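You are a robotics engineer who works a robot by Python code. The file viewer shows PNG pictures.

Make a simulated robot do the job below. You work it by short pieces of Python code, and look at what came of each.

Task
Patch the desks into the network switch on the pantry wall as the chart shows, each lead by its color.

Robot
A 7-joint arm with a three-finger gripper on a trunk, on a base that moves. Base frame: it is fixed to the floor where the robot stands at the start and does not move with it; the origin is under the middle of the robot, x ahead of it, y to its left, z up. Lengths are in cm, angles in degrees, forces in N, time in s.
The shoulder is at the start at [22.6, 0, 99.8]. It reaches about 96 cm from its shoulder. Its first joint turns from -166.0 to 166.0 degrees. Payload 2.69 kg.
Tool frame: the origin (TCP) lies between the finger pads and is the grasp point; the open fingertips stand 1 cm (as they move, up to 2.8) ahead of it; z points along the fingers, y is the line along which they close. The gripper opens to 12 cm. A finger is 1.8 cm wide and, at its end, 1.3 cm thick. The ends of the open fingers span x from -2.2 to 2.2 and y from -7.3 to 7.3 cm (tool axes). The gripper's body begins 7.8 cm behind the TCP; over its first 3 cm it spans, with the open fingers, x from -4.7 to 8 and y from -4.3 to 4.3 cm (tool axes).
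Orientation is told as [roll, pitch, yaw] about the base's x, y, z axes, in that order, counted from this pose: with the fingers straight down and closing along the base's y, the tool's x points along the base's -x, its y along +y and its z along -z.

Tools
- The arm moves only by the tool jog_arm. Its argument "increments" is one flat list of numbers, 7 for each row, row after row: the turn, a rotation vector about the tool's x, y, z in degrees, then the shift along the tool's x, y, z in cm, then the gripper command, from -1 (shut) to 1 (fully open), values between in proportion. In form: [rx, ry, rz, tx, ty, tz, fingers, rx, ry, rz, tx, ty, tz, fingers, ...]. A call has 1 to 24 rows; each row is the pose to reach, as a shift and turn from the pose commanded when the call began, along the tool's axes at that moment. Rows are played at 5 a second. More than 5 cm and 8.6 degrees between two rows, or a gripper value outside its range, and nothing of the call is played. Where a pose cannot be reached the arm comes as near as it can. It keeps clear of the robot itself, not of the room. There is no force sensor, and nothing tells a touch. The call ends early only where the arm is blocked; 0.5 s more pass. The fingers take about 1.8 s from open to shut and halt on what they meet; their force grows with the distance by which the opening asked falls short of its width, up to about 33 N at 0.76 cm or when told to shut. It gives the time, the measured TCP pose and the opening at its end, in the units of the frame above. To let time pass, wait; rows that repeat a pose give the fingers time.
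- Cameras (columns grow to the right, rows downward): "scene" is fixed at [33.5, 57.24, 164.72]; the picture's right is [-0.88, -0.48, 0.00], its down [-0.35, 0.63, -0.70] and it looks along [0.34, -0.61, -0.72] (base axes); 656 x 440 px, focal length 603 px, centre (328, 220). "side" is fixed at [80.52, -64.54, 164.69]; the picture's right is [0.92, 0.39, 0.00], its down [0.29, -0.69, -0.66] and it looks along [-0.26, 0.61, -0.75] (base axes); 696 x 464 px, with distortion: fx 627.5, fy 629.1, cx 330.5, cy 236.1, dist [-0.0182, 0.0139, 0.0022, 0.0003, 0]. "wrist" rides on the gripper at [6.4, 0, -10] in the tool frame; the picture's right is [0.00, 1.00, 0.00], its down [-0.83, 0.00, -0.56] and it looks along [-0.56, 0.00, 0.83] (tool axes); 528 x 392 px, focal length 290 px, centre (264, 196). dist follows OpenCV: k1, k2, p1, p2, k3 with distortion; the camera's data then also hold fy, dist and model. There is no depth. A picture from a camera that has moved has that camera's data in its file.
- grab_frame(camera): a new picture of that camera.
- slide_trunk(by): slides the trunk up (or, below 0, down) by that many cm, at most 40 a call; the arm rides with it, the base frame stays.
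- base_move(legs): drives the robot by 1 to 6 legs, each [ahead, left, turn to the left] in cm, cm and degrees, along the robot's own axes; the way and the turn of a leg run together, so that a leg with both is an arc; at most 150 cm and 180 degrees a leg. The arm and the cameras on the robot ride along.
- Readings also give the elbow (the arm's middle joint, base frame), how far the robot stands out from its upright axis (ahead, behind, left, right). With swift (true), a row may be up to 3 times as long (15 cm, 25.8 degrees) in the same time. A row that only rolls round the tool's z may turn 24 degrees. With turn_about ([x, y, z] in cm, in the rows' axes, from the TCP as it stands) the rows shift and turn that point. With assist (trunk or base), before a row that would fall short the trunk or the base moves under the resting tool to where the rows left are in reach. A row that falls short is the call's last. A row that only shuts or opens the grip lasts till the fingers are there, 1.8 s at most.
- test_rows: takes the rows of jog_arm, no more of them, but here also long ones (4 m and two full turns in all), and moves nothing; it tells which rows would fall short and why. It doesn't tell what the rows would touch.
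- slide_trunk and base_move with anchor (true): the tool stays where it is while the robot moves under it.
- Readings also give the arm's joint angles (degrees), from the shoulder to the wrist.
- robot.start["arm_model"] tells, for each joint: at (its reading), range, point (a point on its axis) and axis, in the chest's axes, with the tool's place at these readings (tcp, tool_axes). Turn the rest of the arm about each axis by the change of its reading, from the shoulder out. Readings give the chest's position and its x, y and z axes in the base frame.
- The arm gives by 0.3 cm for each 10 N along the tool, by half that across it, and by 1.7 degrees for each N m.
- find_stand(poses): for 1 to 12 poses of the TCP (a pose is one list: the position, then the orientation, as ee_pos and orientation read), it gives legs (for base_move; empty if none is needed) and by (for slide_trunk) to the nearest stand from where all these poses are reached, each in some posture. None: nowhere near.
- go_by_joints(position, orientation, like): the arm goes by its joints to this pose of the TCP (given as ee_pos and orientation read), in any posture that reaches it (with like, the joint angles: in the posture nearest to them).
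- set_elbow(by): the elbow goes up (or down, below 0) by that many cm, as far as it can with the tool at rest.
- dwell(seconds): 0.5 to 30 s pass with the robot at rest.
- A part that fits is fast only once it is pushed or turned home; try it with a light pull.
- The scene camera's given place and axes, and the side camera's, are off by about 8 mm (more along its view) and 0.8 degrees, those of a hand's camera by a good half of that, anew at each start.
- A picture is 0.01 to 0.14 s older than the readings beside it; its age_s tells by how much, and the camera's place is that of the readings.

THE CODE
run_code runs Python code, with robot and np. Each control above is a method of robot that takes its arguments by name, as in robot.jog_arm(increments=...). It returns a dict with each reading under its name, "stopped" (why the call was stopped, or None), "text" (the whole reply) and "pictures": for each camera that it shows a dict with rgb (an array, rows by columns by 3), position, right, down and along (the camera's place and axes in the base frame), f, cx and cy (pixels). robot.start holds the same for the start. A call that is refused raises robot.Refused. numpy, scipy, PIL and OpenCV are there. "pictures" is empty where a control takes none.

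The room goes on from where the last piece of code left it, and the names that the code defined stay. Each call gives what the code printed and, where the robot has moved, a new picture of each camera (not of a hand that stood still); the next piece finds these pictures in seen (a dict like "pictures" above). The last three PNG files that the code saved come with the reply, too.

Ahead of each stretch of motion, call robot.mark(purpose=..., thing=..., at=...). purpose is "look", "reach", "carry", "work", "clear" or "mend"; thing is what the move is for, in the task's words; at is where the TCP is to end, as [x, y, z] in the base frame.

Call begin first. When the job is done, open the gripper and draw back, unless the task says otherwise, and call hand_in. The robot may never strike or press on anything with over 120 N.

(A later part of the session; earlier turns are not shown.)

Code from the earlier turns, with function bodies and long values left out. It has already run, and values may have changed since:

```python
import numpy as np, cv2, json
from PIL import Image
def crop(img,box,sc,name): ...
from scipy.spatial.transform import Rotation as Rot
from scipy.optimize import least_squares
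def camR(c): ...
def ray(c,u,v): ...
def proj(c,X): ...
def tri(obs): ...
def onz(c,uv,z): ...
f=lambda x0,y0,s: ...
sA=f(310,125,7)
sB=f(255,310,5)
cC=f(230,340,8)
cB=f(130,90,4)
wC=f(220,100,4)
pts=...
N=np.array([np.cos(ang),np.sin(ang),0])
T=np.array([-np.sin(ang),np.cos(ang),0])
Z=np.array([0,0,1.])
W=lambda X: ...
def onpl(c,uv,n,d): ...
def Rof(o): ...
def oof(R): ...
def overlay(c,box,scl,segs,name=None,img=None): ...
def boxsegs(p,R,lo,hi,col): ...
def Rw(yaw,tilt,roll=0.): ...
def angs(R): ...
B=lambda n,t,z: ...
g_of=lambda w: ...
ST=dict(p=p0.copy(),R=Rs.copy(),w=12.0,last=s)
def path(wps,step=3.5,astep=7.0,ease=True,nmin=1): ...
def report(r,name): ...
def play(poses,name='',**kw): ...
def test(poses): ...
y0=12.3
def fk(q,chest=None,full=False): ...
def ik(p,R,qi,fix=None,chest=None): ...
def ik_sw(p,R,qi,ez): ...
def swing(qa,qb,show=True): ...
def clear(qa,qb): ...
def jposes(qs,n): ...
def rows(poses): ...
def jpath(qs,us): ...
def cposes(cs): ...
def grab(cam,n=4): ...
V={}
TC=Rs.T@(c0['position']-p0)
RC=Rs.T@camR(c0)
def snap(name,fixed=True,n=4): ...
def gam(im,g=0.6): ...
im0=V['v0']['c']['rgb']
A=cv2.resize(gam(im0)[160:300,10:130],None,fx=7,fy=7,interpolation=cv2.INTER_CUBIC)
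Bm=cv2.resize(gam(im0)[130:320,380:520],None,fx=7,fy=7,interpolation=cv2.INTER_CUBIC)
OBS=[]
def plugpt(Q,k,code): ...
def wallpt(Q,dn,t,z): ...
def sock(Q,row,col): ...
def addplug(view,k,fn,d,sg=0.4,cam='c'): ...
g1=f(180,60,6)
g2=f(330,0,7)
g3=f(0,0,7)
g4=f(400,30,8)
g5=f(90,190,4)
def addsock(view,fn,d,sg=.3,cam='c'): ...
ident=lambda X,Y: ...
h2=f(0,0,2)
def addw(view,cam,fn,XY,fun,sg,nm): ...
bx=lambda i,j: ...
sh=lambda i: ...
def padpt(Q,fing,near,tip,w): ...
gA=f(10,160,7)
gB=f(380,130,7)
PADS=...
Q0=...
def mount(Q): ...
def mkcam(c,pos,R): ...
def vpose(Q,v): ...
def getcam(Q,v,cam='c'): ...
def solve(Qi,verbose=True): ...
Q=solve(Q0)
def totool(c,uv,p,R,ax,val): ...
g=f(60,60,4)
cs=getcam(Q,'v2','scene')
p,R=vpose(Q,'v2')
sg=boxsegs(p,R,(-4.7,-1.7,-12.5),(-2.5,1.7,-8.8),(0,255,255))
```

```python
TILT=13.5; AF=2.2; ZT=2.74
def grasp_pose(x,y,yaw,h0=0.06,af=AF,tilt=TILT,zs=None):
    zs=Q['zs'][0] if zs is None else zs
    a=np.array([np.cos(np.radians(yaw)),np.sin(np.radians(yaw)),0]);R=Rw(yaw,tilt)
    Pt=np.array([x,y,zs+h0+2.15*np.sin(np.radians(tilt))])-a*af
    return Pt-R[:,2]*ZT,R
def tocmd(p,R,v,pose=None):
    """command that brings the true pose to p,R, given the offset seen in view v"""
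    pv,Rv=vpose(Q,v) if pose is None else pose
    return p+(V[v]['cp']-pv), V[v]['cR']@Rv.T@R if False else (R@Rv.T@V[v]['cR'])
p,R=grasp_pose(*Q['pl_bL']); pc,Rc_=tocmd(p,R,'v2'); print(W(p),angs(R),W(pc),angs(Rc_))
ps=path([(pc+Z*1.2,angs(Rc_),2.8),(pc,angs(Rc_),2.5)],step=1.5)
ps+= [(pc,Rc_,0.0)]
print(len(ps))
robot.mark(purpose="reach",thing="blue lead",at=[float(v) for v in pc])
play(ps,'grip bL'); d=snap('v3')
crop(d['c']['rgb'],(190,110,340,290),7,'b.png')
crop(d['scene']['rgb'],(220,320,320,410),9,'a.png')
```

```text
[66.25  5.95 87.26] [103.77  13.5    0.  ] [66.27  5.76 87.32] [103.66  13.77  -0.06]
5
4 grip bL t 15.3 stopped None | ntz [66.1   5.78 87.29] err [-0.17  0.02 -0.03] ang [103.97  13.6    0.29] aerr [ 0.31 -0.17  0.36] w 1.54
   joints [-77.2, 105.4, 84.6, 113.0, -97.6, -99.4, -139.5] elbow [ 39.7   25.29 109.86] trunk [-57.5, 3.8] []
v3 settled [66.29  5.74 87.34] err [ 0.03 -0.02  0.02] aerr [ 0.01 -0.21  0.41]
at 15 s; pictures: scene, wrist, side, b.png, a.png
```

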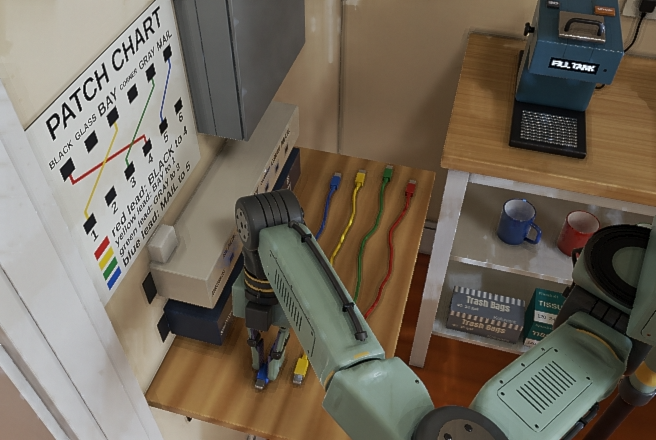

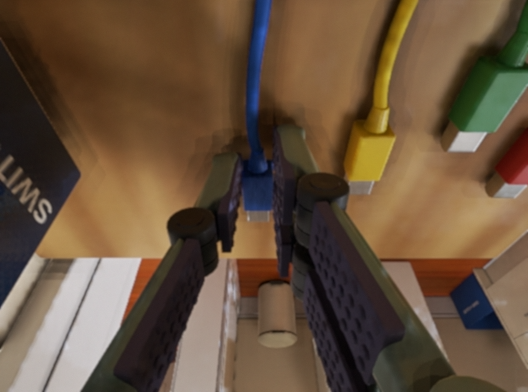

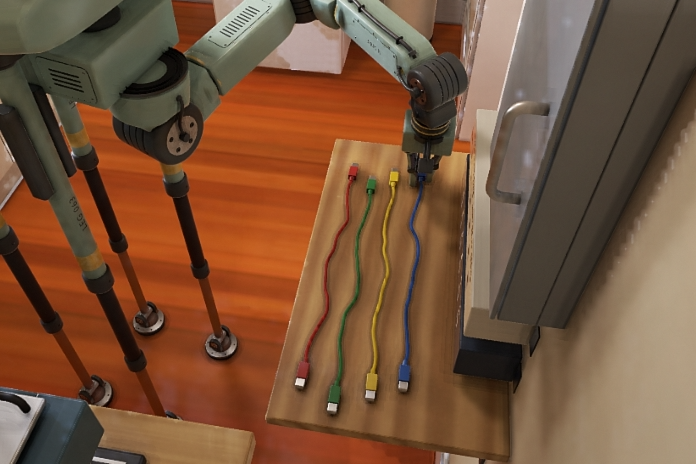

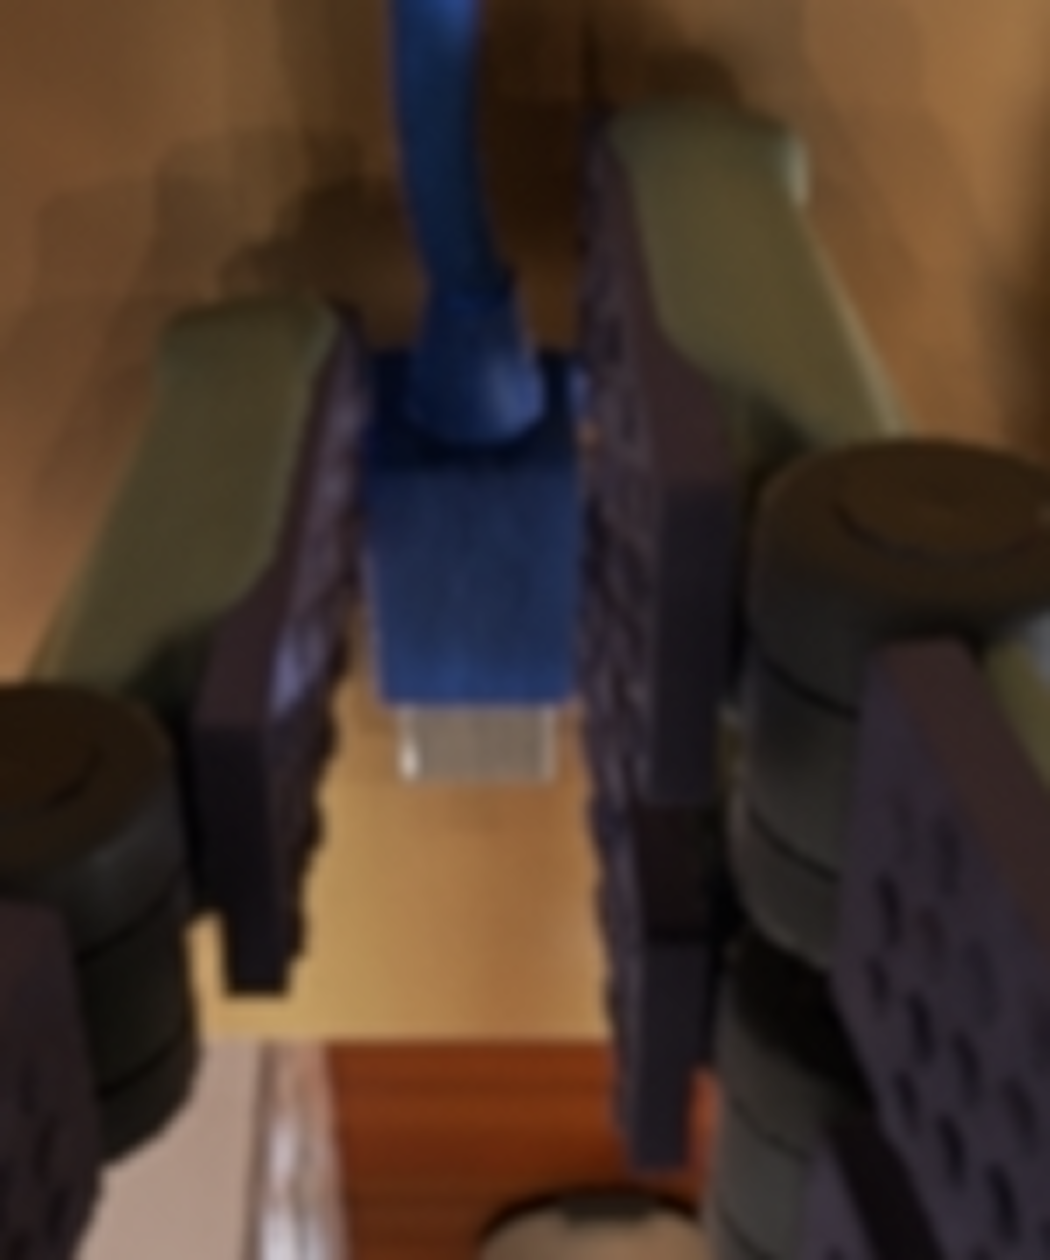

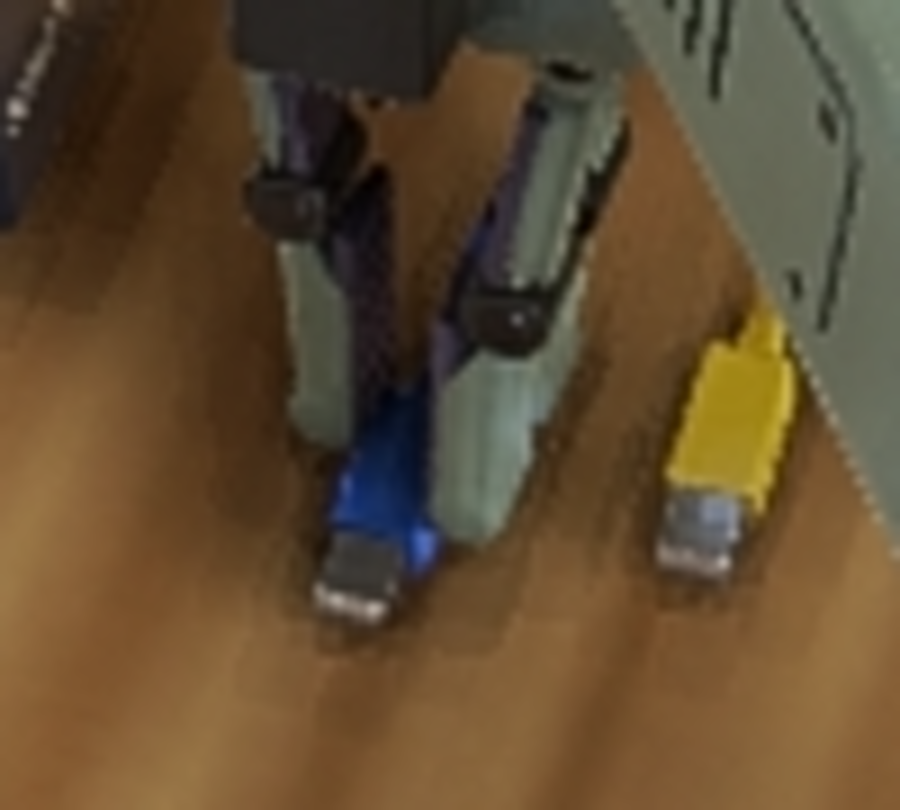

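```python
from scipy.ndimage import map_coordinates, gaussian_filter
def samp(im,uv):
    uv=np.asarray(uv);return np.stack([map_coordinates(im[...,k],[uv[...,1]-.5,uv[...,0]-.5],order=3,mode='nearest',prefilter=False) for k in range(3)],-1)
def rectify(c,o,ex,ey,xr,yr,res=0.02):
    xs=np.arange(xr[0],xr[1],res)+res/2;ys=np.arange(yr[0],yr[1],res)+res/2
    X,Y=np.meshgrid(xs,ys);Pw=o+X[...,None]*ex+Y[...,None]*ey
    uv=proj(c,Pw.reshape(-1,3)).reshape(*X.shape,2)
    return cv2.remap(c['rgb'],(uv[...,0]-.5).astype(np.float32),(uv[...,1]-.5).astype(np.float32),cv2.INTER_CUBIC)
def wallaxes(Q):
    ya=np.radians(Q['wall'][0]);return np.array([np.cos(ya),np.sin(ya),0]),np.array([-np.sin(ya),np.cos(ya),0])
def sockview(c,lst,half=2.0,res=0.0125,g=0.7):
    n_,t_=wallaxes(Q);out=[]
    for row,col in lst:
        im=gam(rectify(c,sock(Q,row,col),-t_,-Z,(-half,half),(-half,half),res),g).copy();m=im.shape[0]//2
        cv2.line(im,(m,0),(m,25),(0,255,0),1);cv2.line(im,(0,m),(25,m),(0,255,0),1);cv2.line(im,(m,2*m-25),(m,2*m),(0,255,0),1);cv2.line(im,(2*m-25,m),(2*m,m),(0,255,0),1)
        out.append(im)
    return np.hstack(out)
c1=getcam(Q,'v1')
Image.fromarray(np.vstack([sockview(c1,[(1,3),(1,4),(1,5),(1,6)]),sockview(c1,[(0,3),(0,4),(0,5),(0,6)])])).save('a.png')
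def plugframe(x,y,yaw,Q):
    return np.array([x,y,Q['zs'][0]+Q['dim'][2]/2]),Rot.from_euler('z',yaw,degrees=True).as_matrix()
def plugsegs(o,Rp,col=(255,255,255)):
    L,w,h,l,wt,ht=Q['dim']
    return boxsegs(o,Rp,(-L,-w/2,-h/2),(0,w/2,h/2),col)+boxsegs(o,Rp,(0,-wt/2,-ht/2),(l,wt/2,ht/2),(0,255,0))
Q['d_v3']=np.zeros(6);c3=getcam(Q,'v3')
sg=sum([plugsegs(*plugframe(*Q['pl_'+k],Q)) for k in('bL','yL','gL','rL')],[])
overlay(c3,(220,40,528,240),5,sg,'b.png')
```

```text
at 15 s; pictures: a.png, b.png
```

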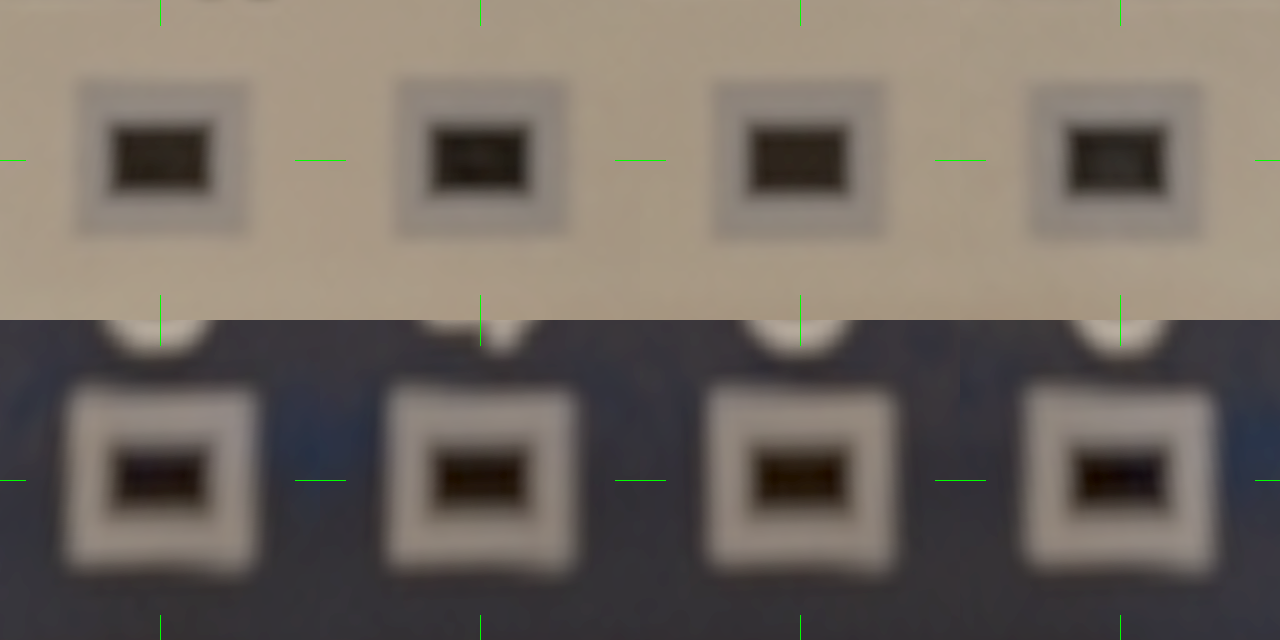

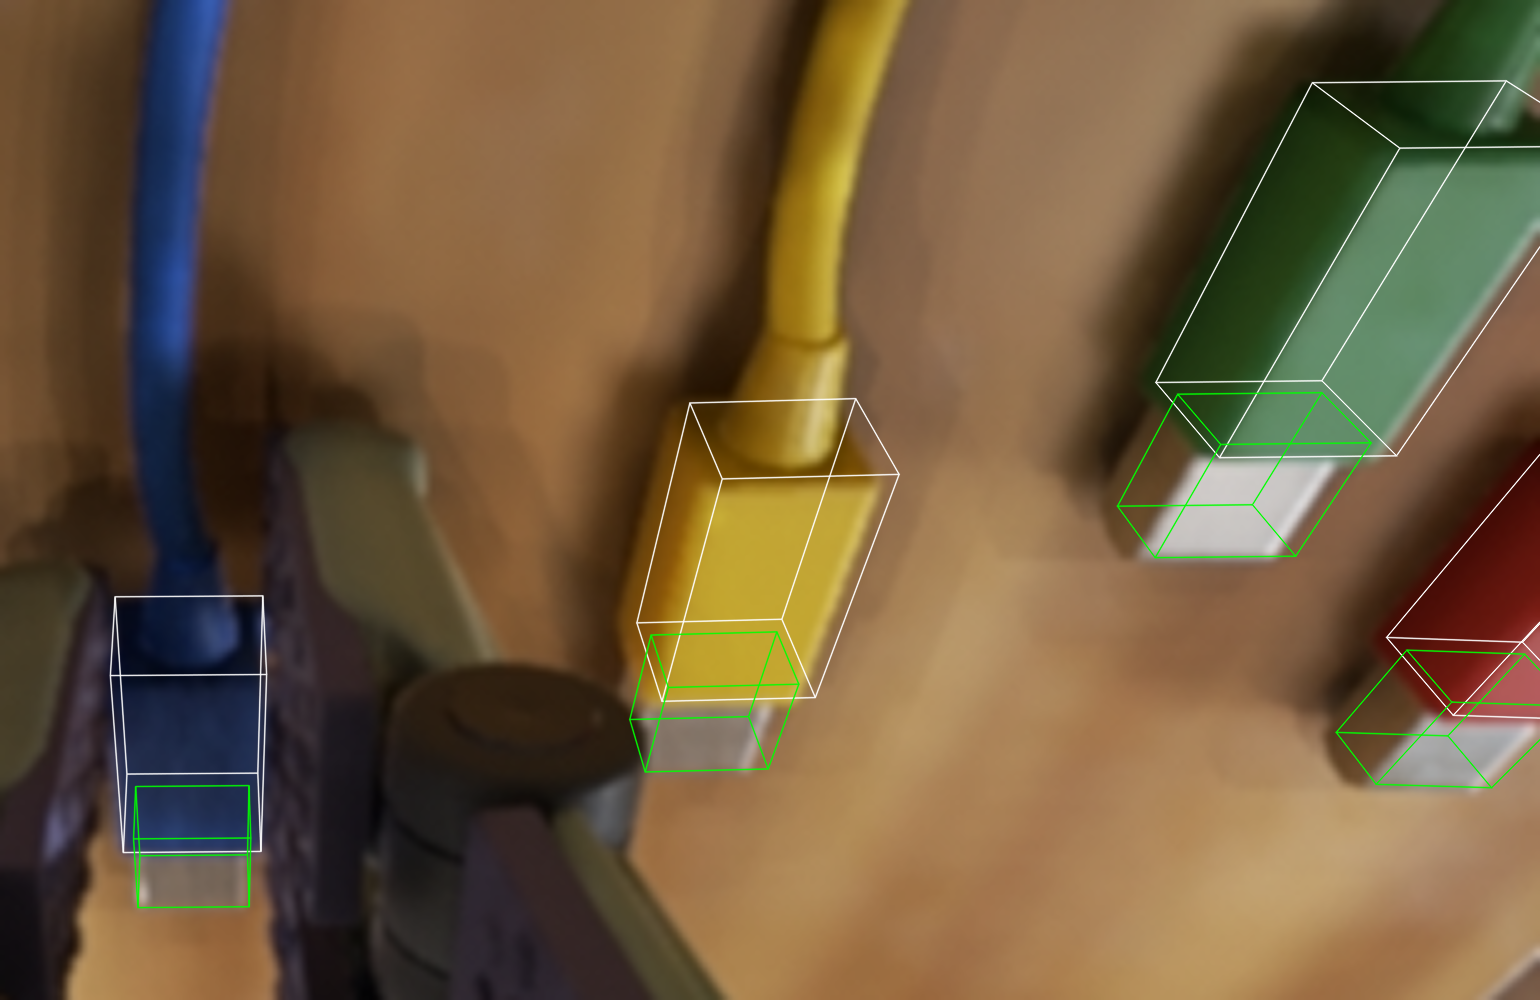

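```python
def colourness(rgb,k):
    r,g,b=[rgb[...,i]+4. for i in range(3)];s_=r+g+b
    return {'b':(b-r)/s_*1.0,'g':(g-r)/s_*2.0,'r':(r-2*g+b)/s_*1.3,'y':(2*g-r-1.3*b)/s_*2.0}[k]
def edge_model(dim):
    """list of (P0,P1,n1,n2,kind) in the plug frame"""
    L,w,h,l,wt,ht=dim;E=[];X,Y,Zz=np.eye(3)
    for sb in(-1,1):
        for sc_ in(-1,1): E.append((np.array([-L,sb*w/2,sc_*h/2]),np.array([0,sb*w/2,sc_*h/2]),sb*Y,sc_*Zz,'body'))
        for a,nx in((-L,-1),(0,1)): E.append((np.array([a,sb*w/2,-h/2]),np.array([a,sb*w/2,h/2]),sb*Y,nx*X,'body'))
        E.append((np.array([l*.45,sb*wt/2,ht/2]),np.array([l,sb*wt/2,ht/2]),sb*Y,Zz,'tip'))
    for a,nx in((-L,-1),(0,1)): E.append((np.array([a,-w/2,h/2]),np.array([a,w/2,h/2]),Zz,nx*X,'body'))
    E.append((np.array([l,-wt/2,ht/2]),np.array([l,wt/2,ht/2]),Zz,X,'tip'))
    return E
def find_edges(c,o,Rp,k,rng=3.0,dim=None,kinds=('body','tip'),skip=None):
    dim=Q['dim'] if dim is None else dim
    im=c['rgb'].astype(float);H,Wd=im.shape[:2];out=[];cam=Rp.T@(c['position']-o)
    ss=np.arange(-rng-1,rng+1.01,.25)
    for ie,(A,Bq,n1,n2,kind) in enumerate(edge_model(dim)):
        if kind not in kinds or (skip and ie in skip): continue
        mid=(A+Bq)/2;v1=(cam-mid)@n1;v2=(cam-mid)@n2
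        if v1<=0 and v2<=0: continue
        dist=np.linalg.norm(cam-mid);sil=min(v1,v2)<0.10*dist
        if kind=='body' and not sil and not(abs(A[0]+dim[0])<1e-6 and abs(Bq[0]+dim[0])<1e-6 and A[2]>0): continue
        ua,ub=proj(c,[o+Rp@A,o+Rp@Bq]);ln=np.linalg.norm(ub-ua)
        if ln<2.5: continue
        nr=np.array([-(ub-ua)[1],(ub-ua)[0]])/ln
        cen=proj(c,o+Rp@(np.array([-dim[0]/2,0,0]) if kind=='body' else np.array([dim[3]*.6,0,dim[5]/2])))[0]
        if nr@((ua+ub)/2-cen)<0: nr=-nr
        for u in np.linspace(.2,.8,max(2,int(ln/2.5))):
            uv=proj(c,o+Rp@(A+(Bq-A)*u))[0]
            if not(2<uv[0]<Wd-2 and 2<uv[1]<H-2): continue
            pr=samp(im,uv+ss[:,None]*nr)
            if kind=='body' and sil:
                # linear colour contrast: inside colour against outside colour
                m=colourness(pr,k);gch=-(m[2:]-m[:-2])*2
                gl=np.linalg.norm(pr[2:]-pr[:-2],axis=1)*2
                if gch.max()<0.03: continue
                i0=np.argmax(gch[3:-3])+3; gr=gl*np.exp(-.5*((ss[1:-1]-ss[1:-1][i0])/1.2)**2)**.5 if rng<=3 else gch
                if rng<=3 and gl[i0]<3: gr=gch
            else:
                gr=np.linalg.norm(pr[2:]-pr[:-2],axis=1)*2
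                if gr.max()<4: continue
                gr=gr*np.exp(-.5*(ss[1:-1]/(rng*.9))**2)
            i=np.argmax(gr[3:-3])+3
            if gr[i]<gr[i-1] or gr[i]<gr[i+1]: continue
            dd=.5*(gr[i-1]-gr[i+1])/(gr[i-1]-2*gr[i]+gr[i+1]-1e-9)
            out.append((ie,u,uv+nr*(ss[1:-1][i]+.25*dd),nr))
    return out
def edge_res(c,o,Rp,ed,dim=None):
    E=edge_model(Q['dim'] if dim is None else dim)
    X=np.array([E[i][0]+(E[i][1]-E[i][0])*u for i,u,_,_ in ed])
    return ((proj(c,o+X@Rp.T)-np.array([e[2] for e in ed]))*np.array([e[3] for e in ed])).sum(1)
def fit_flat(c,k,x0,rngs=(7,5,3,2,2)):
    x=np.array(x0,float)
    for rng in rngs:
        ed=find_edges(c,*plugframe(*x,Q),k,rng,kinds=('body',) if rng>3 else('body','tip'))
        xp=x.copy()
        o=least_squares(lambda x:np.r_[edge_res(c,*plugframe(*x,Q),ed),(x-xp)*[.3,.3,.03]],x,loss='cauchy',f_scale=max(.5,rng/4));x=o.x
    return x,ed,np.median(np.abs(o.fun[:-3]))
def showfit(c,o,Rp,ed=None,half=45,scl=6,extra=[]):
    u,v=proj(c,o-Rp[:,0]*.6)[0].astype(int);H,Wd=c['rgb'].shape[:2]
    x0=int(np.clip(u-half,0,Wd-2*half));y0_=int(np.clip(v-half,0,H-2*half))
    L,w,h,l,wt,ht=Q['dim']
    top=np.array([[-L,-w/2,h/2],[0,-w/2,h/2],[0,w/2,h/2],[-L,w/2,h/2],[-L,-w/2,h/2],[-L,-w/2,-h/2],[-L,w/2,-h/2],[-L,w/2,h/2]]);tp=np.array([[0,-wt/2,ht/2],[l,-wt/2,ht/2],[l,wt/2,ht/2],[0,wt/2,ht/2]])
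    im=overlay(c,(x0,y0_,x0+2*half,y0_+2*half),scl,[(o+top@Rp.T,(255,255,255)),(o+tp@Rp.T,(0,255,0))]+extra,None,gam(c['rgb'],.75))
    for e in ed or []: cv2.circle(im,tuple(int(z) for z in (e[2]-[x0,y0_])*scl),2,(255,0,255),-1)
    return im
ims=[]
for v in('v2','v3'):
    row=[]
    for k in('bL','yL','gL'):
        c=getcam(Q,v);x,ed,m=fit_flat(c,k[0],Q['pl_'+k]);print(v,k,x-Q['pl_'+k],len(ed),round(m,2));row.append(showfit(c,*plugframe(*x,Q),ed,half=45,scl=5))
    ims.append(np.hstack(row))
Image.fromarray(np.vstack(ims)).save('a.png')
```

```text
v2 bL [0.03 0.02 0.48] 68 0.45
v2 yL [0.03 0.02 0.58] 79 0.32
v2 gL [ 0.02 -0.   -1.  ] 103 0.31
v3 bL [-0.    0.04 -1.02] 73 0.33
v3 yL [0.15 0.1  0.53] 88 0.32
v3 gL [ 0.13  0.05 -1.47] 109 0.3
at 15 s; pictures: a.png
```

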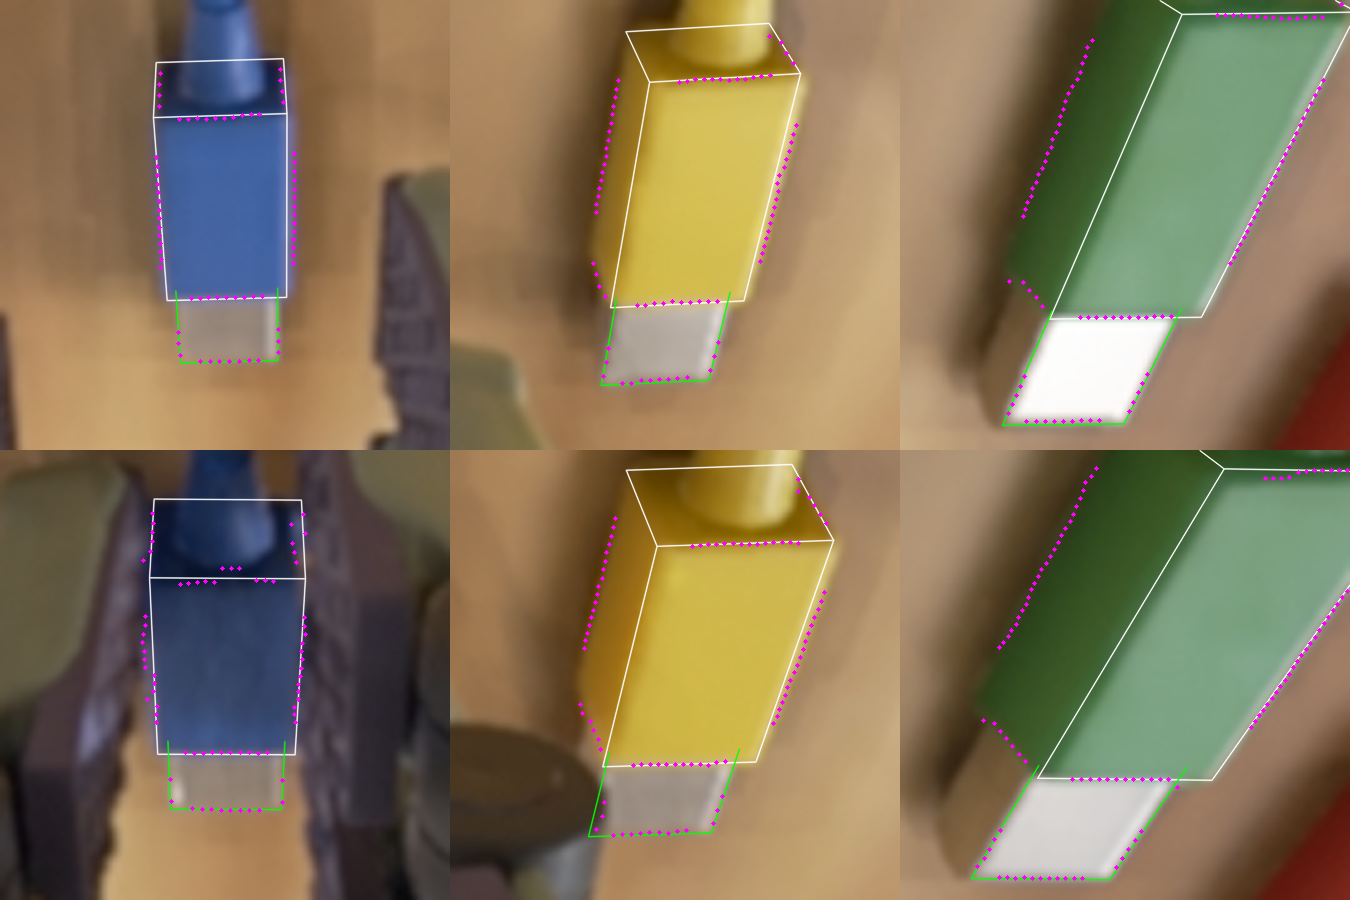

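```python
def edge_pts(c,o,Rp,idx,us,dim,rad):
    E=edge_model(dim);cam=Rp.T@(c['position']-o)
    A=np.array([E[i][0] for i in idx]);Bq=np.array([E[i][1] for i in idx]);n1=np.array([E[i][2] for i in idx]);n2=np.array([E[i][3] for i in idx])
    r=np.array([rad[0] if E[i][4]=='body' else rad[1] for i in idx])[:,None]
    X=A+(Bq-A)*us[:,None]-r*(n1+n2)
    v=cam-X;v1=(v*n1).sum(1);v2=(v*n2).sum(1)
    m1=np.where(v1>v2,-v2,v2);m2=np.where(v1>v2,v1,-v1)   # normal that grazes the view
    crease=np.minimum(v1,v2)>0.10*np.linalg.norm(v,axis=1)
    m1=np.where(crease,1,m1);m2=np.where(crease,1,m2);nn=np.hypot(m1,m2)
    return o+(X+r*(n1*(m1/nn)[:,None]+n2*(m2/nn)[:,None]))@Rp.T
def edge_res(c,o,Rp,ed,dim=None,rad=None):
    X=edge_pts(c,o,Rp,[e[0] for e in ed],np.array([e[1] for e in ed]),Q['dim'] if dim is None else dim,Q['rad'] if rad is None else rad)
    return ((proj(c,X)-np.array([e[2] for e in ed]))*np.array([e[3] for e in ed])).sum(1)
Q['rad']=np.array([.1,.05]);Q['pl_bL3']=Q['pl_bL'].copy()
EOBS=[]
for v,ks in dict(v1=['rR','gR','yR','bR','gL','yL'],v2=['bL','yL','gL','rL'],v3=['bL3','yL','gL','rL']).items():
    for k in ks:
        c=getcam(Q,v);x,ed,m=fit_flat(c,k[0],Q['pl_'+k],(5,3,2,2) if v=='v3' else(2,2));EOBS.append((v,k,ed));print(v,k,len(ed),round(m,2))
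for ob in list(OBS):
    if ob[0] in('v1','v2') and ob[5][:2] in('bL','yL','gL','rL','rR','gR','yR','bR') and ob[4]<1:
        OBS.remove(ob);OBS.append(ob[:4]+(2.0,)+ob[5:])
def solve(Qi,verbose=True,free=None):
    keys=[k for k in Qi if free is None or k in free];sz=np.cumsum([0]+[len(Qi[k]) for k in keys])
    un=lambda x:{k:x[sz[i]:sz[i+1]] for i,k in enumerate(keys)}
    def res(x):
        Q=dict(Qi);Q.update(un(x));cams={};r=[]
        def gc(v,cam):
            if (v,cam) not in cams:
                c=getcam(Q,v,cam); cams[v,cam]=(c,np.array([c['right'],c['down'],c['along']]).T)
            return cams[v,cam]
        for v,cam,fun,uv,sg,nm in OBS:
            c,Rc=gc(v,cam)
            if 'dist' in c: r.append((proj(c,fun(Q))[0]-uv)/sg)
            else:
                q=(fun(Q)-c['position'])@Rc; r.append((q[:2]/q[2]*c['f']+[c['cx'],c['cy']]-uv)/sg)
        t,Rc=mount(Q)
        for a in PADS:
            q=(padpt(Q,*a[:4])-t)@Rc; r.append((q[:2]/q[2]*290.3+[264,196]-a[4])/1.3)
        for v,k,ed in EOBS: r.append(edge_res(gc(v,'c')[0],*plugframe(*Q['pl_'+k],Q),ed,Q['dim'],Q['rad'])/0.9)
        r+=[Q['he']/[.3,.3,.3,.35,.35,.35],Q['scene']/[.8,.8,.8,.6,.6,.6],Q['side']/[.8,.8,.8,.6,.6,.6],Q['dpan']/.03,Q['gap']/.08,Q['k1'],(Q['pad'][1:4]-[1.3,1.0,2.78])/[.06,.1,.1],(Q['rad']-[.1,.05])/[.08,.02],(Q['dim'][5:]-.8)/.04]
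        for k in Q:
            if k.startswith('d_'): r.append(Q[k]/[.1,.1,.1,.15,.15,.15])
        return np.concatenate(r)
    o=least_squares(res,np.concatenate([Qi[k] for k in keys]),loss='soft_l1',f_scale=1.0,x_scale='jac',max_nfev=15)
    Q=dict(Qi);Q.update(un(o.x));sdv=un(np.sqrt(np.diag(np.linalg.inv(o.jac.T@o.jac))))
    if verbose:
        for k in keys:
            if verbose==2 or not k.startswith('pl_'): print(k,Q[k],'+-',sdv[k])
        rr=o.fun[:2*len(OBS)].reshape(-1,2);print('rms',np.sqrt((rr**2).mean()))
        for ob,e in zip(OBS,rr):
            if np.abs(e).max()>2.5: print('  out',ob[0],ob[1],ob[5],e*ob[4])
    return Q
import time;t_=time.time();Q=solve(Q,2);print(time.time()-t_)
```

```text
v1 rR 64 0.45
v1 gR 51 0.13
v1 yR 41 0.37
v1 bR 35 0.39
v1 gL 47 0.39
v1 yL 43 0.36
v2 bL 68 0.15
v2 yL 79 0.35
v2 gL 102 0.32
v2 rL 67 0.2
v3 bL3 74 0.36
v3 yL 88 0.45
v3 gL 103 0.32
v3 rL 54 0.38
he [ 0.04  0.21  0.5  -0.5   0.65  0.25] +- [0.05 0.04 0.11 0.13 0.16 0.15]
scene [-0.12 -0.61  0.13  0.46  0.46 -0.23] +- [0.41 0.35 0.41 0.23 0.26 0.21]
side [-0.06 -0.26  0.46  0.12  0.03 -0.22] +- [0.48 0.3  0.46 0.21 0.3  0.19]
wall [12.84 73.6  -2.27  5.02 88.2  97.96] +- [0.2  0.1  0.21 0.02 0.15 0.13]
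dpan [-0.01 -0.03] +- [0.03 0.02]
zs [83.95] +- [0.14]
dim [2.5  1.5  1.2  1.17 1.25 0.81] +- [0.02 0.01 0.03 0.02 0.02 0.03]
box [  5.08 -34.68  85.94  92.16  95.54 101.9 ] +- [0.24 0.24 0.16 0.17 0.15 0.14]
shelf [-25.01  14.93 -44.6 ] +- [0.16 0.25 0.32]
pad [0.87 1.28 0.98 2.76 4.71] +- [0.02 0.02 0.07 0.08 0.06]
gap [0.08] +- [0.04]
k1 [0.] +- [1.]
pl_rL [ 50.71  17.93 101.62] +- [0.09 0.09 0.59]
pl_gL [ 55.1   15.9  103.37] +- [0.08 0.09 0.37]
pl_yL [ 58.29  19.46 105.48] +- [0.08 0.1  0.4 ]
pl_bL [ 62.83  22.8  103.86] +- [0.08 0.11 0.55]
pl_rR [ 59.8  -26.14 -78.  ] +- [0.13 0.11 0.65]
pl_gR [ 65.45 -27.85 -76.02] +- [0.14 0.12 1.02]
pl_yR [ 69.6  -24.07 -76.21] +- [0.14 0.11 1.31]
pl_bR [ 73.38 -20.93 -76.05] +- [0.15 0.11 1.63]
d_v0 [ 0.03 -0.    0.04 -0.05 -0.02  0.01] +- [0.09 0.09 0.09 0.13 0.13 0.12]
d_v1 [-0.02  0.08 -0.   -0.03 -0.02 -0.11] +- [0.08 0.08 0.07 0.11 0.13 0.14]
d_v2 [ 0.06 -0.   -0.08 -0.01  0.11  0.12] +- [0.08 0.07 0.07 0.13 0.15 0.14]
d_v3 [-0.06 -0.05  0.02  0.08 -0.01  0.  ] +- [0.08 0.07 0.07 0.14 0.12 0.12]
rad [0.06 0.04] +- [0.03 0.02]
pl_bL3 [ 62.7   22.79 103.84] +- [0.08 0.12 0.57]
rms 0.4514379585272566
12.205153465270996
at 15 s; pictures: none, as the robot has not moved
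```

```python
def inhand(v,x):
    p,R=vpose(Q,v);o,Rp=plugframe(*x,Q);return R.T@(o-p),R.T@Rp
H=dict(zip(('o','R'),inhand('v3',Q['pl_bL3'])));H['k']='b';print(H['o'],Rot.from_matrix(Rw(0,TILT)@H['R']).as_euler('ZYX',degrees=True),'shoulder ahead of tip centre',(Rw(0,TILT)@(H['o']-[0,0,2.72])))
def tool_for(o,Rp):
    R=Rp@H['R'].T;return o-R@H['o'],R
def ins_pose(row,col,gap,dz=0,dt=0):
    """gap: distance of the plug's shoulder from the face"""
    n_,t_=wallaxes(Q);return tool_for(sock(Q,row,col)-n_*gap+Z*dz+t_*dt,Rot.from_euler('z',Q['wall'][0],degrees=True).as_matrix())
pe,Re=ins_pose(0,5,3.2);print(W(pe),angs(Re))
robot.mark(purpose="carry",thing="blue lead",at=[float(v) for v in ins_pose(0,5,0)[0]])
ps=path([(ST['p']+Z*3.5-N*.5-T*.5,(99,TILT,0),0),(B(62,-2,95),(60,TILT,0),0),(B(61,-12,95),(25,TILT,0),0)],step=2.5,astep=7)
print(len(ps));play(ps,'carry b');d=snap('v4')
```

```text
[-2.45  0.02  3.48] [ 0.16  0.13 -0.31] shoulder ahead of tip centre [ 2.56  0.02 -0.17]
[ 67.41 -21.75  91.  ] [12.68 13.63  0.31]
14
5 carry b t 18.6 stopped None | ntz [ 60.96 -12.23  94.83] err [-0.04 -0.23 -0.17] ang [25.21 13.2  -0.39] aerr [ 0.21 -0.3  -0.39] w 1.54
   joints [-65.3, 104.7, 66.6, 126.2, -102.4, -98.9, -89.2] elbow [ 45.42  21.   110.29] trunk [-57.5, 3.8] []
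v4 settled [ 61.07 -12.25  95.02] err [ 0.07 -0.25  0.02] aerr [ 0.16 -0.26 -0.35]
at 19 s; pictures: scene, wrist, side
```

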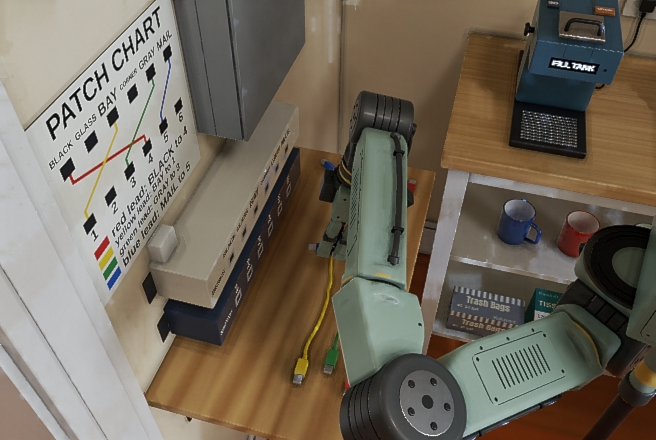

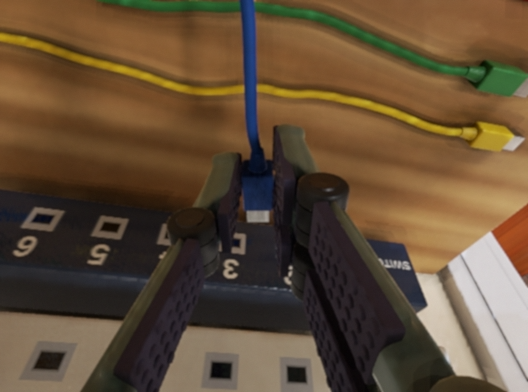

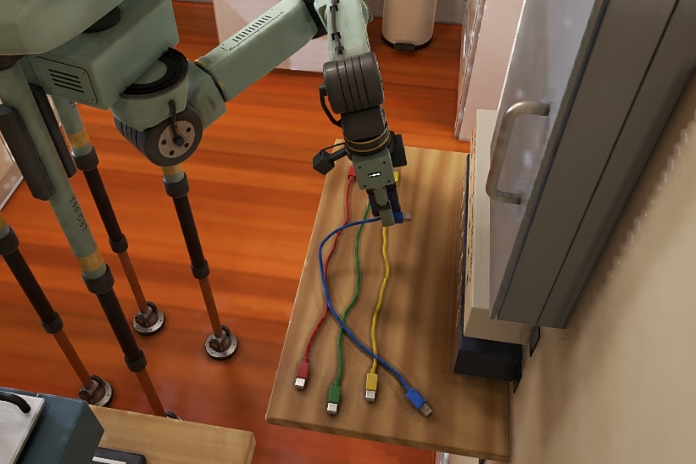

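```python
Q['d_v4']=np.zeros(6)
cs=getcam(Q,'v4','side')
crop(cs['rgb'],(280,190,480,450),5,'a.png')
A=V['v3']['c']['rgb'][140:240,220:300];Bm=V['v4']['c']['rgb'][140:240,220:300]
Image.fromarray(cv2.resize(gam(np.hstack([A,Bm])),None,fx=8,fy=8,interpolation=cv2.INTER_CUBIC)).save('b.png')
print(W(onz(cs,(415,399),85.1)),W(onz(cs,(426,410),84.9)))
```

```text
[ 69.04 -38.58  85.1 ] [ 70.69 -39.83  84.9 ]
at 19 s; pictures: a.png, b.png
```

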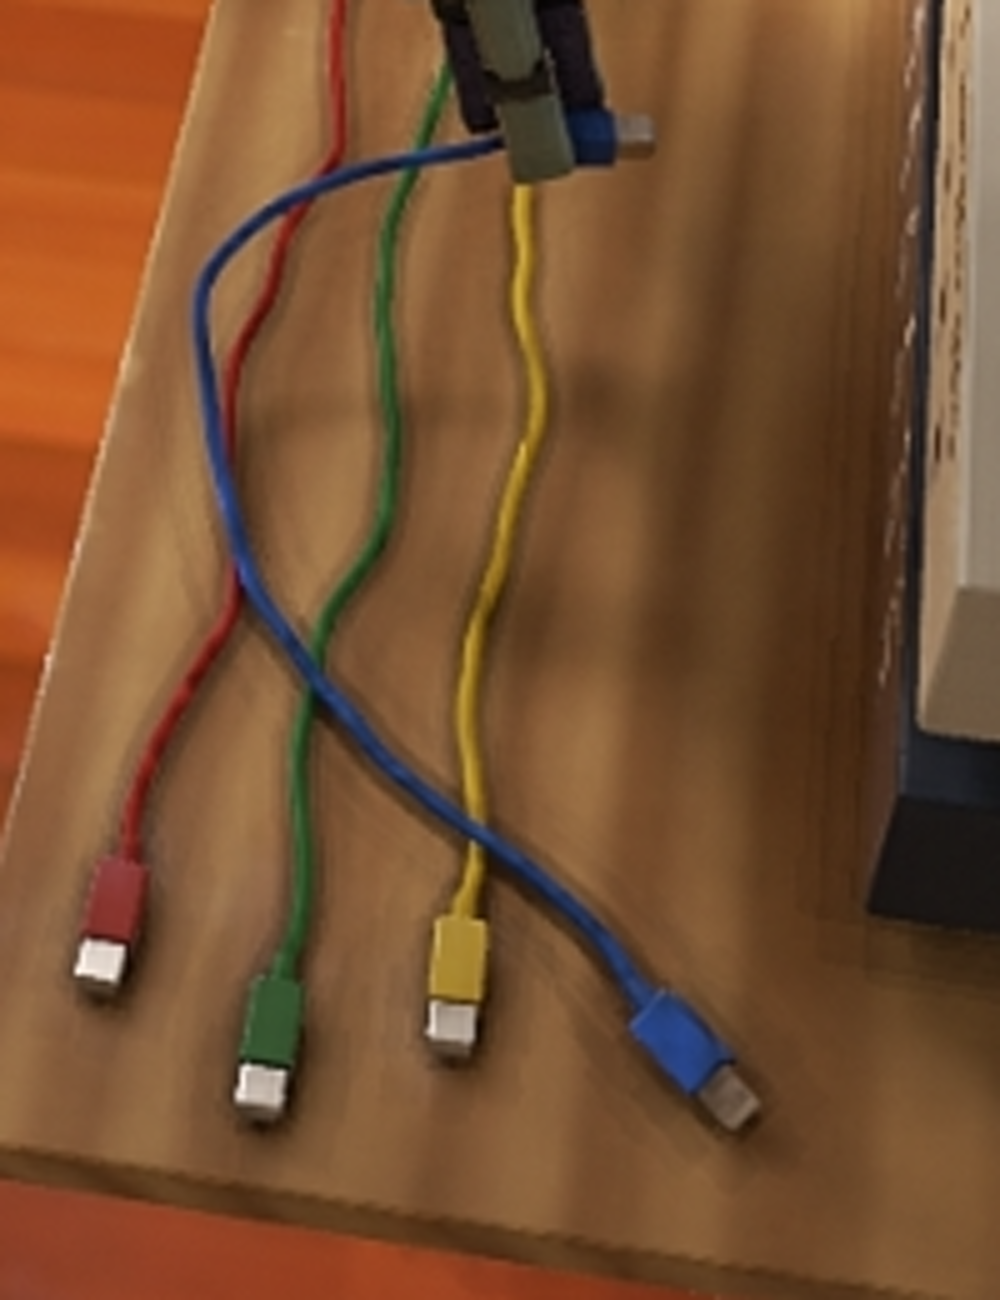

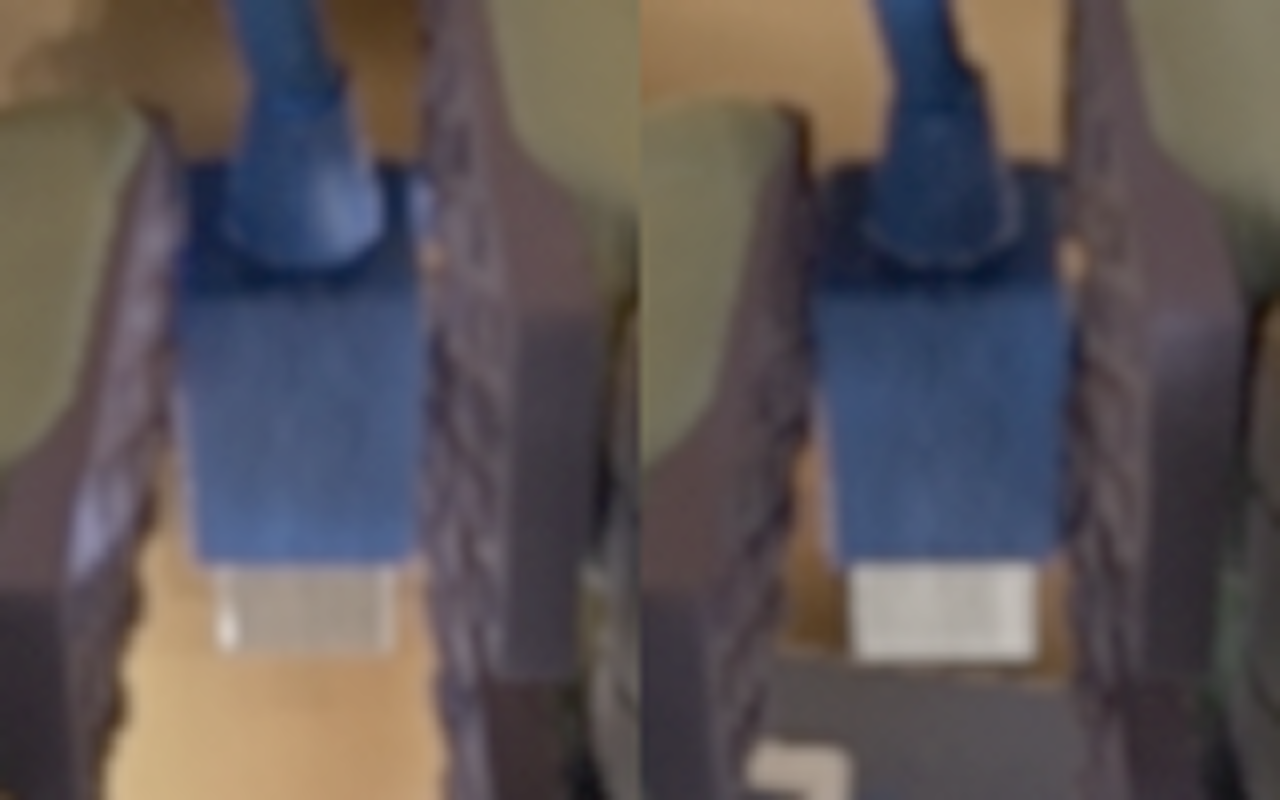

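```python
import scipy.linalg as sla
class Rod:
    # nodes in wall coords (n,t,z); nodes 0,1 are held; last node is the free plug's shoulder
    def __init__(s,X,ell=8.,mp=12.,mu=.6,both=False):
        s.X=X.copy();s.n=len(X);s.l=np.linalg.norm(np.diff(X,axis=0),axis=1);s.EI=ell**3;s.mu=mu
        s.m=np.r_[s.l[0]/2,(s.l[1:]+s.l[:-1])/2,s.l[-1]/2].copy();s.m[-2:]+=mp/2
        s.rz=np.full(s.n,84.25);s.rz[-2:]=84.55
        D=np.zeros((s.n-2,s.n))
        for i in range(s.n-2):
            a,b=s.l[i],s.l[i+1];D[i,i:i+3]=np.array([1/a,-1/a-1/b,1/b])/np.sqrt((a+b)/2)
        s.K=np.kron(D.T@D*s.EI,np.eye(3));s.fix=[0,1]
    def step(s,fixed,it=25):
        X0=s.X.copy();X=s.X.copy();n=s.n;ks=3000.;kc=400.
        for i,p in fixed.items(): X[i]=p
        fr=np.array([3*i+k for i in range(n) if i not in fixed for k in range(3)])
        for _ in range(it):
            g=(s.K@X.ravel()).reshape(n,3);Hs=s.K.copy();g[:,2]+=s.m
            e=np.diff(X,axis=0);L=np.linalg.norm(e,axis=1);u=e/L[:,None];Tn=ks*(L-s.l)
            g[:-1]-=Tn[:,None]*u;g[1:]+=Tn[:,None]*u
            for i in range(n-1):
                P_=np.outer(u[i],u[i]);h=ks*P_+(Tn[i]/L[i])*(np.eye(3)-P_)
                a=3*i;Hs[a:a+3,a:a+3]+=h;Hs[a+3:a+6,a+3:a+6]+=h;Hs[a:a+3,a+3:a+6]-=h;Hs[a+3:a+6,a:a+3]-=h
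            on=(X[:,0]>48.6)&(X[:,1]>-44.4)&(X[:,1]<15.5)&(X[:,2]>s.rz-1.5)
            Nf=np.where(on,kc*np.maximum(0,s.rz-X[:,2]),0);g[:,2]-=Nf
            dg=np.zeros((n,3));dg[:,2]+=kc*(on&(X[:,2]<s.rz+.01))
            wl=np.where((X[:,1]>-34.5)&(X[:,2]>85.6)&(X[:,0]<75),73.3,80.5);pw=np.maximum(0,X[:,0]-wl);g[:,0]+=kc*pw;dg[:,0]+=kc*(pw>0)
            s.Nf=np.minimum(Nf,40) if not hasattr(s,'Nf') else .7*s.Nf+.3*np.minimum(Nf,40)
            dx=(X-X0)[:,:2];kf=s.mu*s.Nf/np.sqrt((dx**2).sum(1)+.02**2)
            g[:,:2]+=kf[:,None]*dx;dg[:,:2]+=kf[:,None]
            g+=.05*(X-X0);dg+=.6
            Hs+=np.diag(dg.ravel());d=-np.linalg.solve(Hs[np.ix_(fr,fr)],g.ravel()[fr])
            mx=np.abs(d).max();d*=min(1,.4/mx);Xf=X.ravel();Xf[fr]+=d;X=Xf.reshape(n,3)
            if mx<.003:break
        s.X=X
    def follow(s,wps,fix=None,ds=.6):
        for sh,yaw in wps:
            a0=s.X[0]-s.X[1];yw0=np.degrees(np.arctan2(a0[1],a0[0]));s0=s.X[0].copy();m=int(max(np.linalg.norm(sh-s0)/ds,abs(yaw-yw0)/3))+1
            for k in range(1,m+1):
                yy=np.radians(yw0+(yaw-yw0)*k/m);q=s0+(np.array(sh)-s0)*k/m
                fx={0:q,1:q-s.l[0]*np.array([np.cos(yy),np.sin(yy),0])};fx.update(fix or {});s.step(fx)
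    def end(s):
        a=s.X[-1]-s.X[-2];return np.r_[(s.X[-1]+s.X[-2])/2,np.degrees(np.arctan2(a[1],a[0]))]
def mkrod(A,Bq,**kw):
    A,Bq=np.array(A,float),np.array(Bq,float);u=(Bq-A)/np.linalg.norm(Bq-A)
    X=np.vstack([A,np.linspace(A+u*2.5,Bq-u*2.5,15),Bq]);X[2:-2,2]=84.25;X[2:-2,0]+=.6*np.sin(np.arange(13)*1.3);return Rod(X,**kw)
shW=lambda k:np.r_[W(np.r_[Q['pl_'+k][:2],0])[:2],84.55]
done=[(W(p+R@H['o']),angs(R)[0]-12.3) for p,R,w in ps]
cs=getcam(Q,'v4','side');segs=[]
for (ell,mp,mu),col in zip([(8,8,.6),(10,8,.6),(12,8,.6),(10,3,.6),(12,16,.6)],[(255,255,255),(0,255,255),(255,0,255),(255,128,0),(0,0,0)]):
    rd=mkrod(shW('bL'),shW('bR'),ell=ell,mp=mp,mu=mu);rd.follow(done);e1=rd.end();segs.append(([B(*x) for x in rd.X],col))
    rd.follow([(np.array([67,-21.5,89.]),0),(np.array([73.6,-21.7,88.2]),0)]);print(ell,mp,mu,e1,'->',rd.end(),'belly',rd.X[:,0].min().round(1),rd.X[:,1].min().round(1))
overlay(cs,(280,190,480,450),4,segs,'a.png');print('observed 69.0 -38.6 yaw -40')
```

```text
8 8 0.6 [ 67.08 -35.99  84.53 -96.02] -> [  67.09  -35.66   84.53 -100.74] belly 61.8 -36.9
10 8 0.6 [  67.63  -37.53   84.53 -100.38] -> [ 68.11 -37.58  84.53 -95.  ] belly 60.2 -38.8
12 8 0.6 [ 70.92 -39.48  84.53 -40.37] -> [ 69.52 -43.74  84.53 -19.77] belly 55.2 -44.2
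10 3 0.6 [ 69.22 -38.89  84.56 -90.39] -> [ 69.96 -38.95  84.56 -84.77] belly 60.2 -40.2
12 16 0.6 [ 70.25 -39.61  84.52 -43.14] -> [ 70.48 -39.62  84.52  -0.24] belly 54.8 -39.6
observed 69.0 -38.6 yaw -40
at 19 s; pictures: a.png
```

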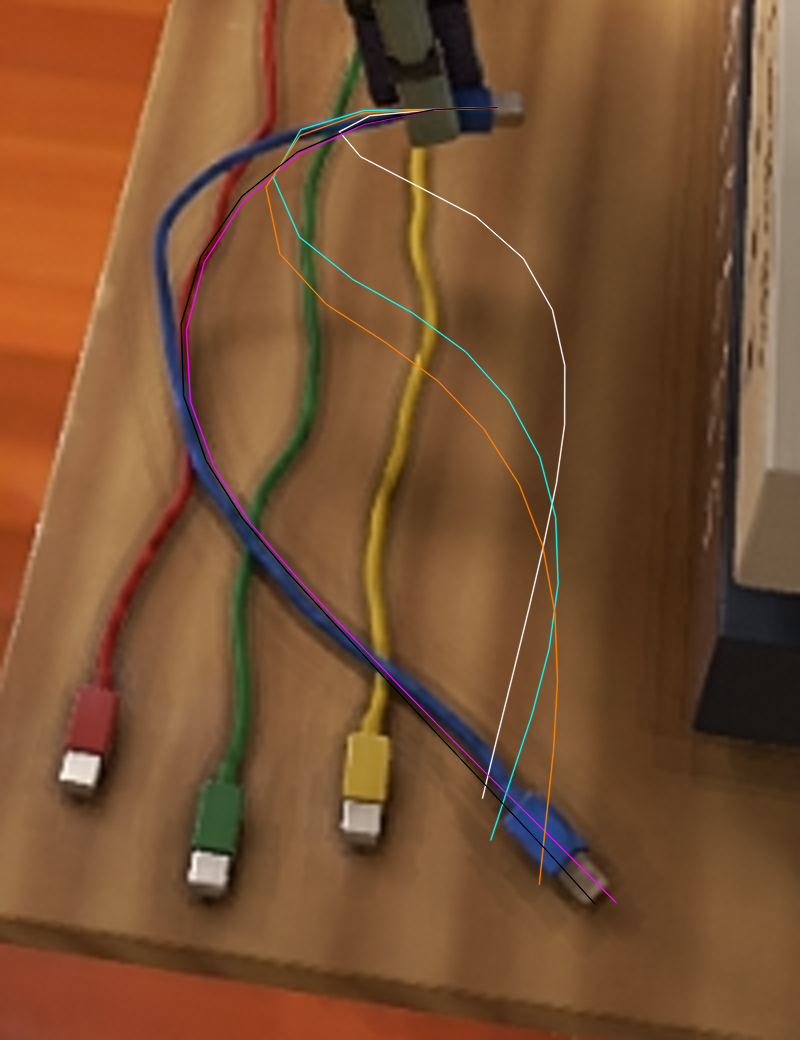

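```python
import copy
for (ell,mp,mu) in [(12,24,.6),(13,24,.6),(13,16,1.),(14,16,1.),(14,30,.6),(15,24,1.)]:
    rd=mkrod(shW('bL'),shW('bR'),ell=ell,mp=mp,mu=mu);rd.follow(done);e1=rd.end();out=[]
    for route in ([(np.array([67,-21.5,89.]),0)],[(np.array([69,-13,93.]),10),(np.array([70,-21.5,88.5]),0)]):
        r2=copy.deepcopy(rd);r2.follow(route+[(np.array([73.6,-21.7,88.2]),0)]);out.append(r2.end())
    print(ell,mp,mu,e1,'->',*out)
```

```text
12 24 0.6 [ 70.16 -40.05  84.51 -64.25] -> [ 70.84 -39.88  84.51  -1.46] [ 70.82 -40.05  84.51  -8.03]
13 24 0.6 [ 69.32 -38.49  84.51 -35.57] -> [ 69.37 -39.01  84.51   1.57] [ 69.33 -38.96  84.51  -3.84]
13 16 1.0 [ 67.65 -36.85  84.52 -98.69] -> [ 68.08 -37.02  84.52 -92.96] [ 68.12 -37.11  84.52 -93.04]
14 16 1.0 [ 69.21 -38.51  84.52 -82.71] -> [ 69.74 -38.69  84.52 -76.76] [ 69.85 -38.8   84.52 -75.28]
14 30 0.6 [ 68.84 -37.81  84.5  -30.89] -> [ 68.77 -39.25  84.5   -0.79] [ 68.78 -38.55  84.5   -2.15]
15 24 1.0 [ 69.85 -38.43  84.51 -39.88] -> [ 70.08 -38.32  84.51  -1.54] [ 70.06 -38.41  84.51  -7.21]
at 19 s; pictures: none, as the robot has not moved
```

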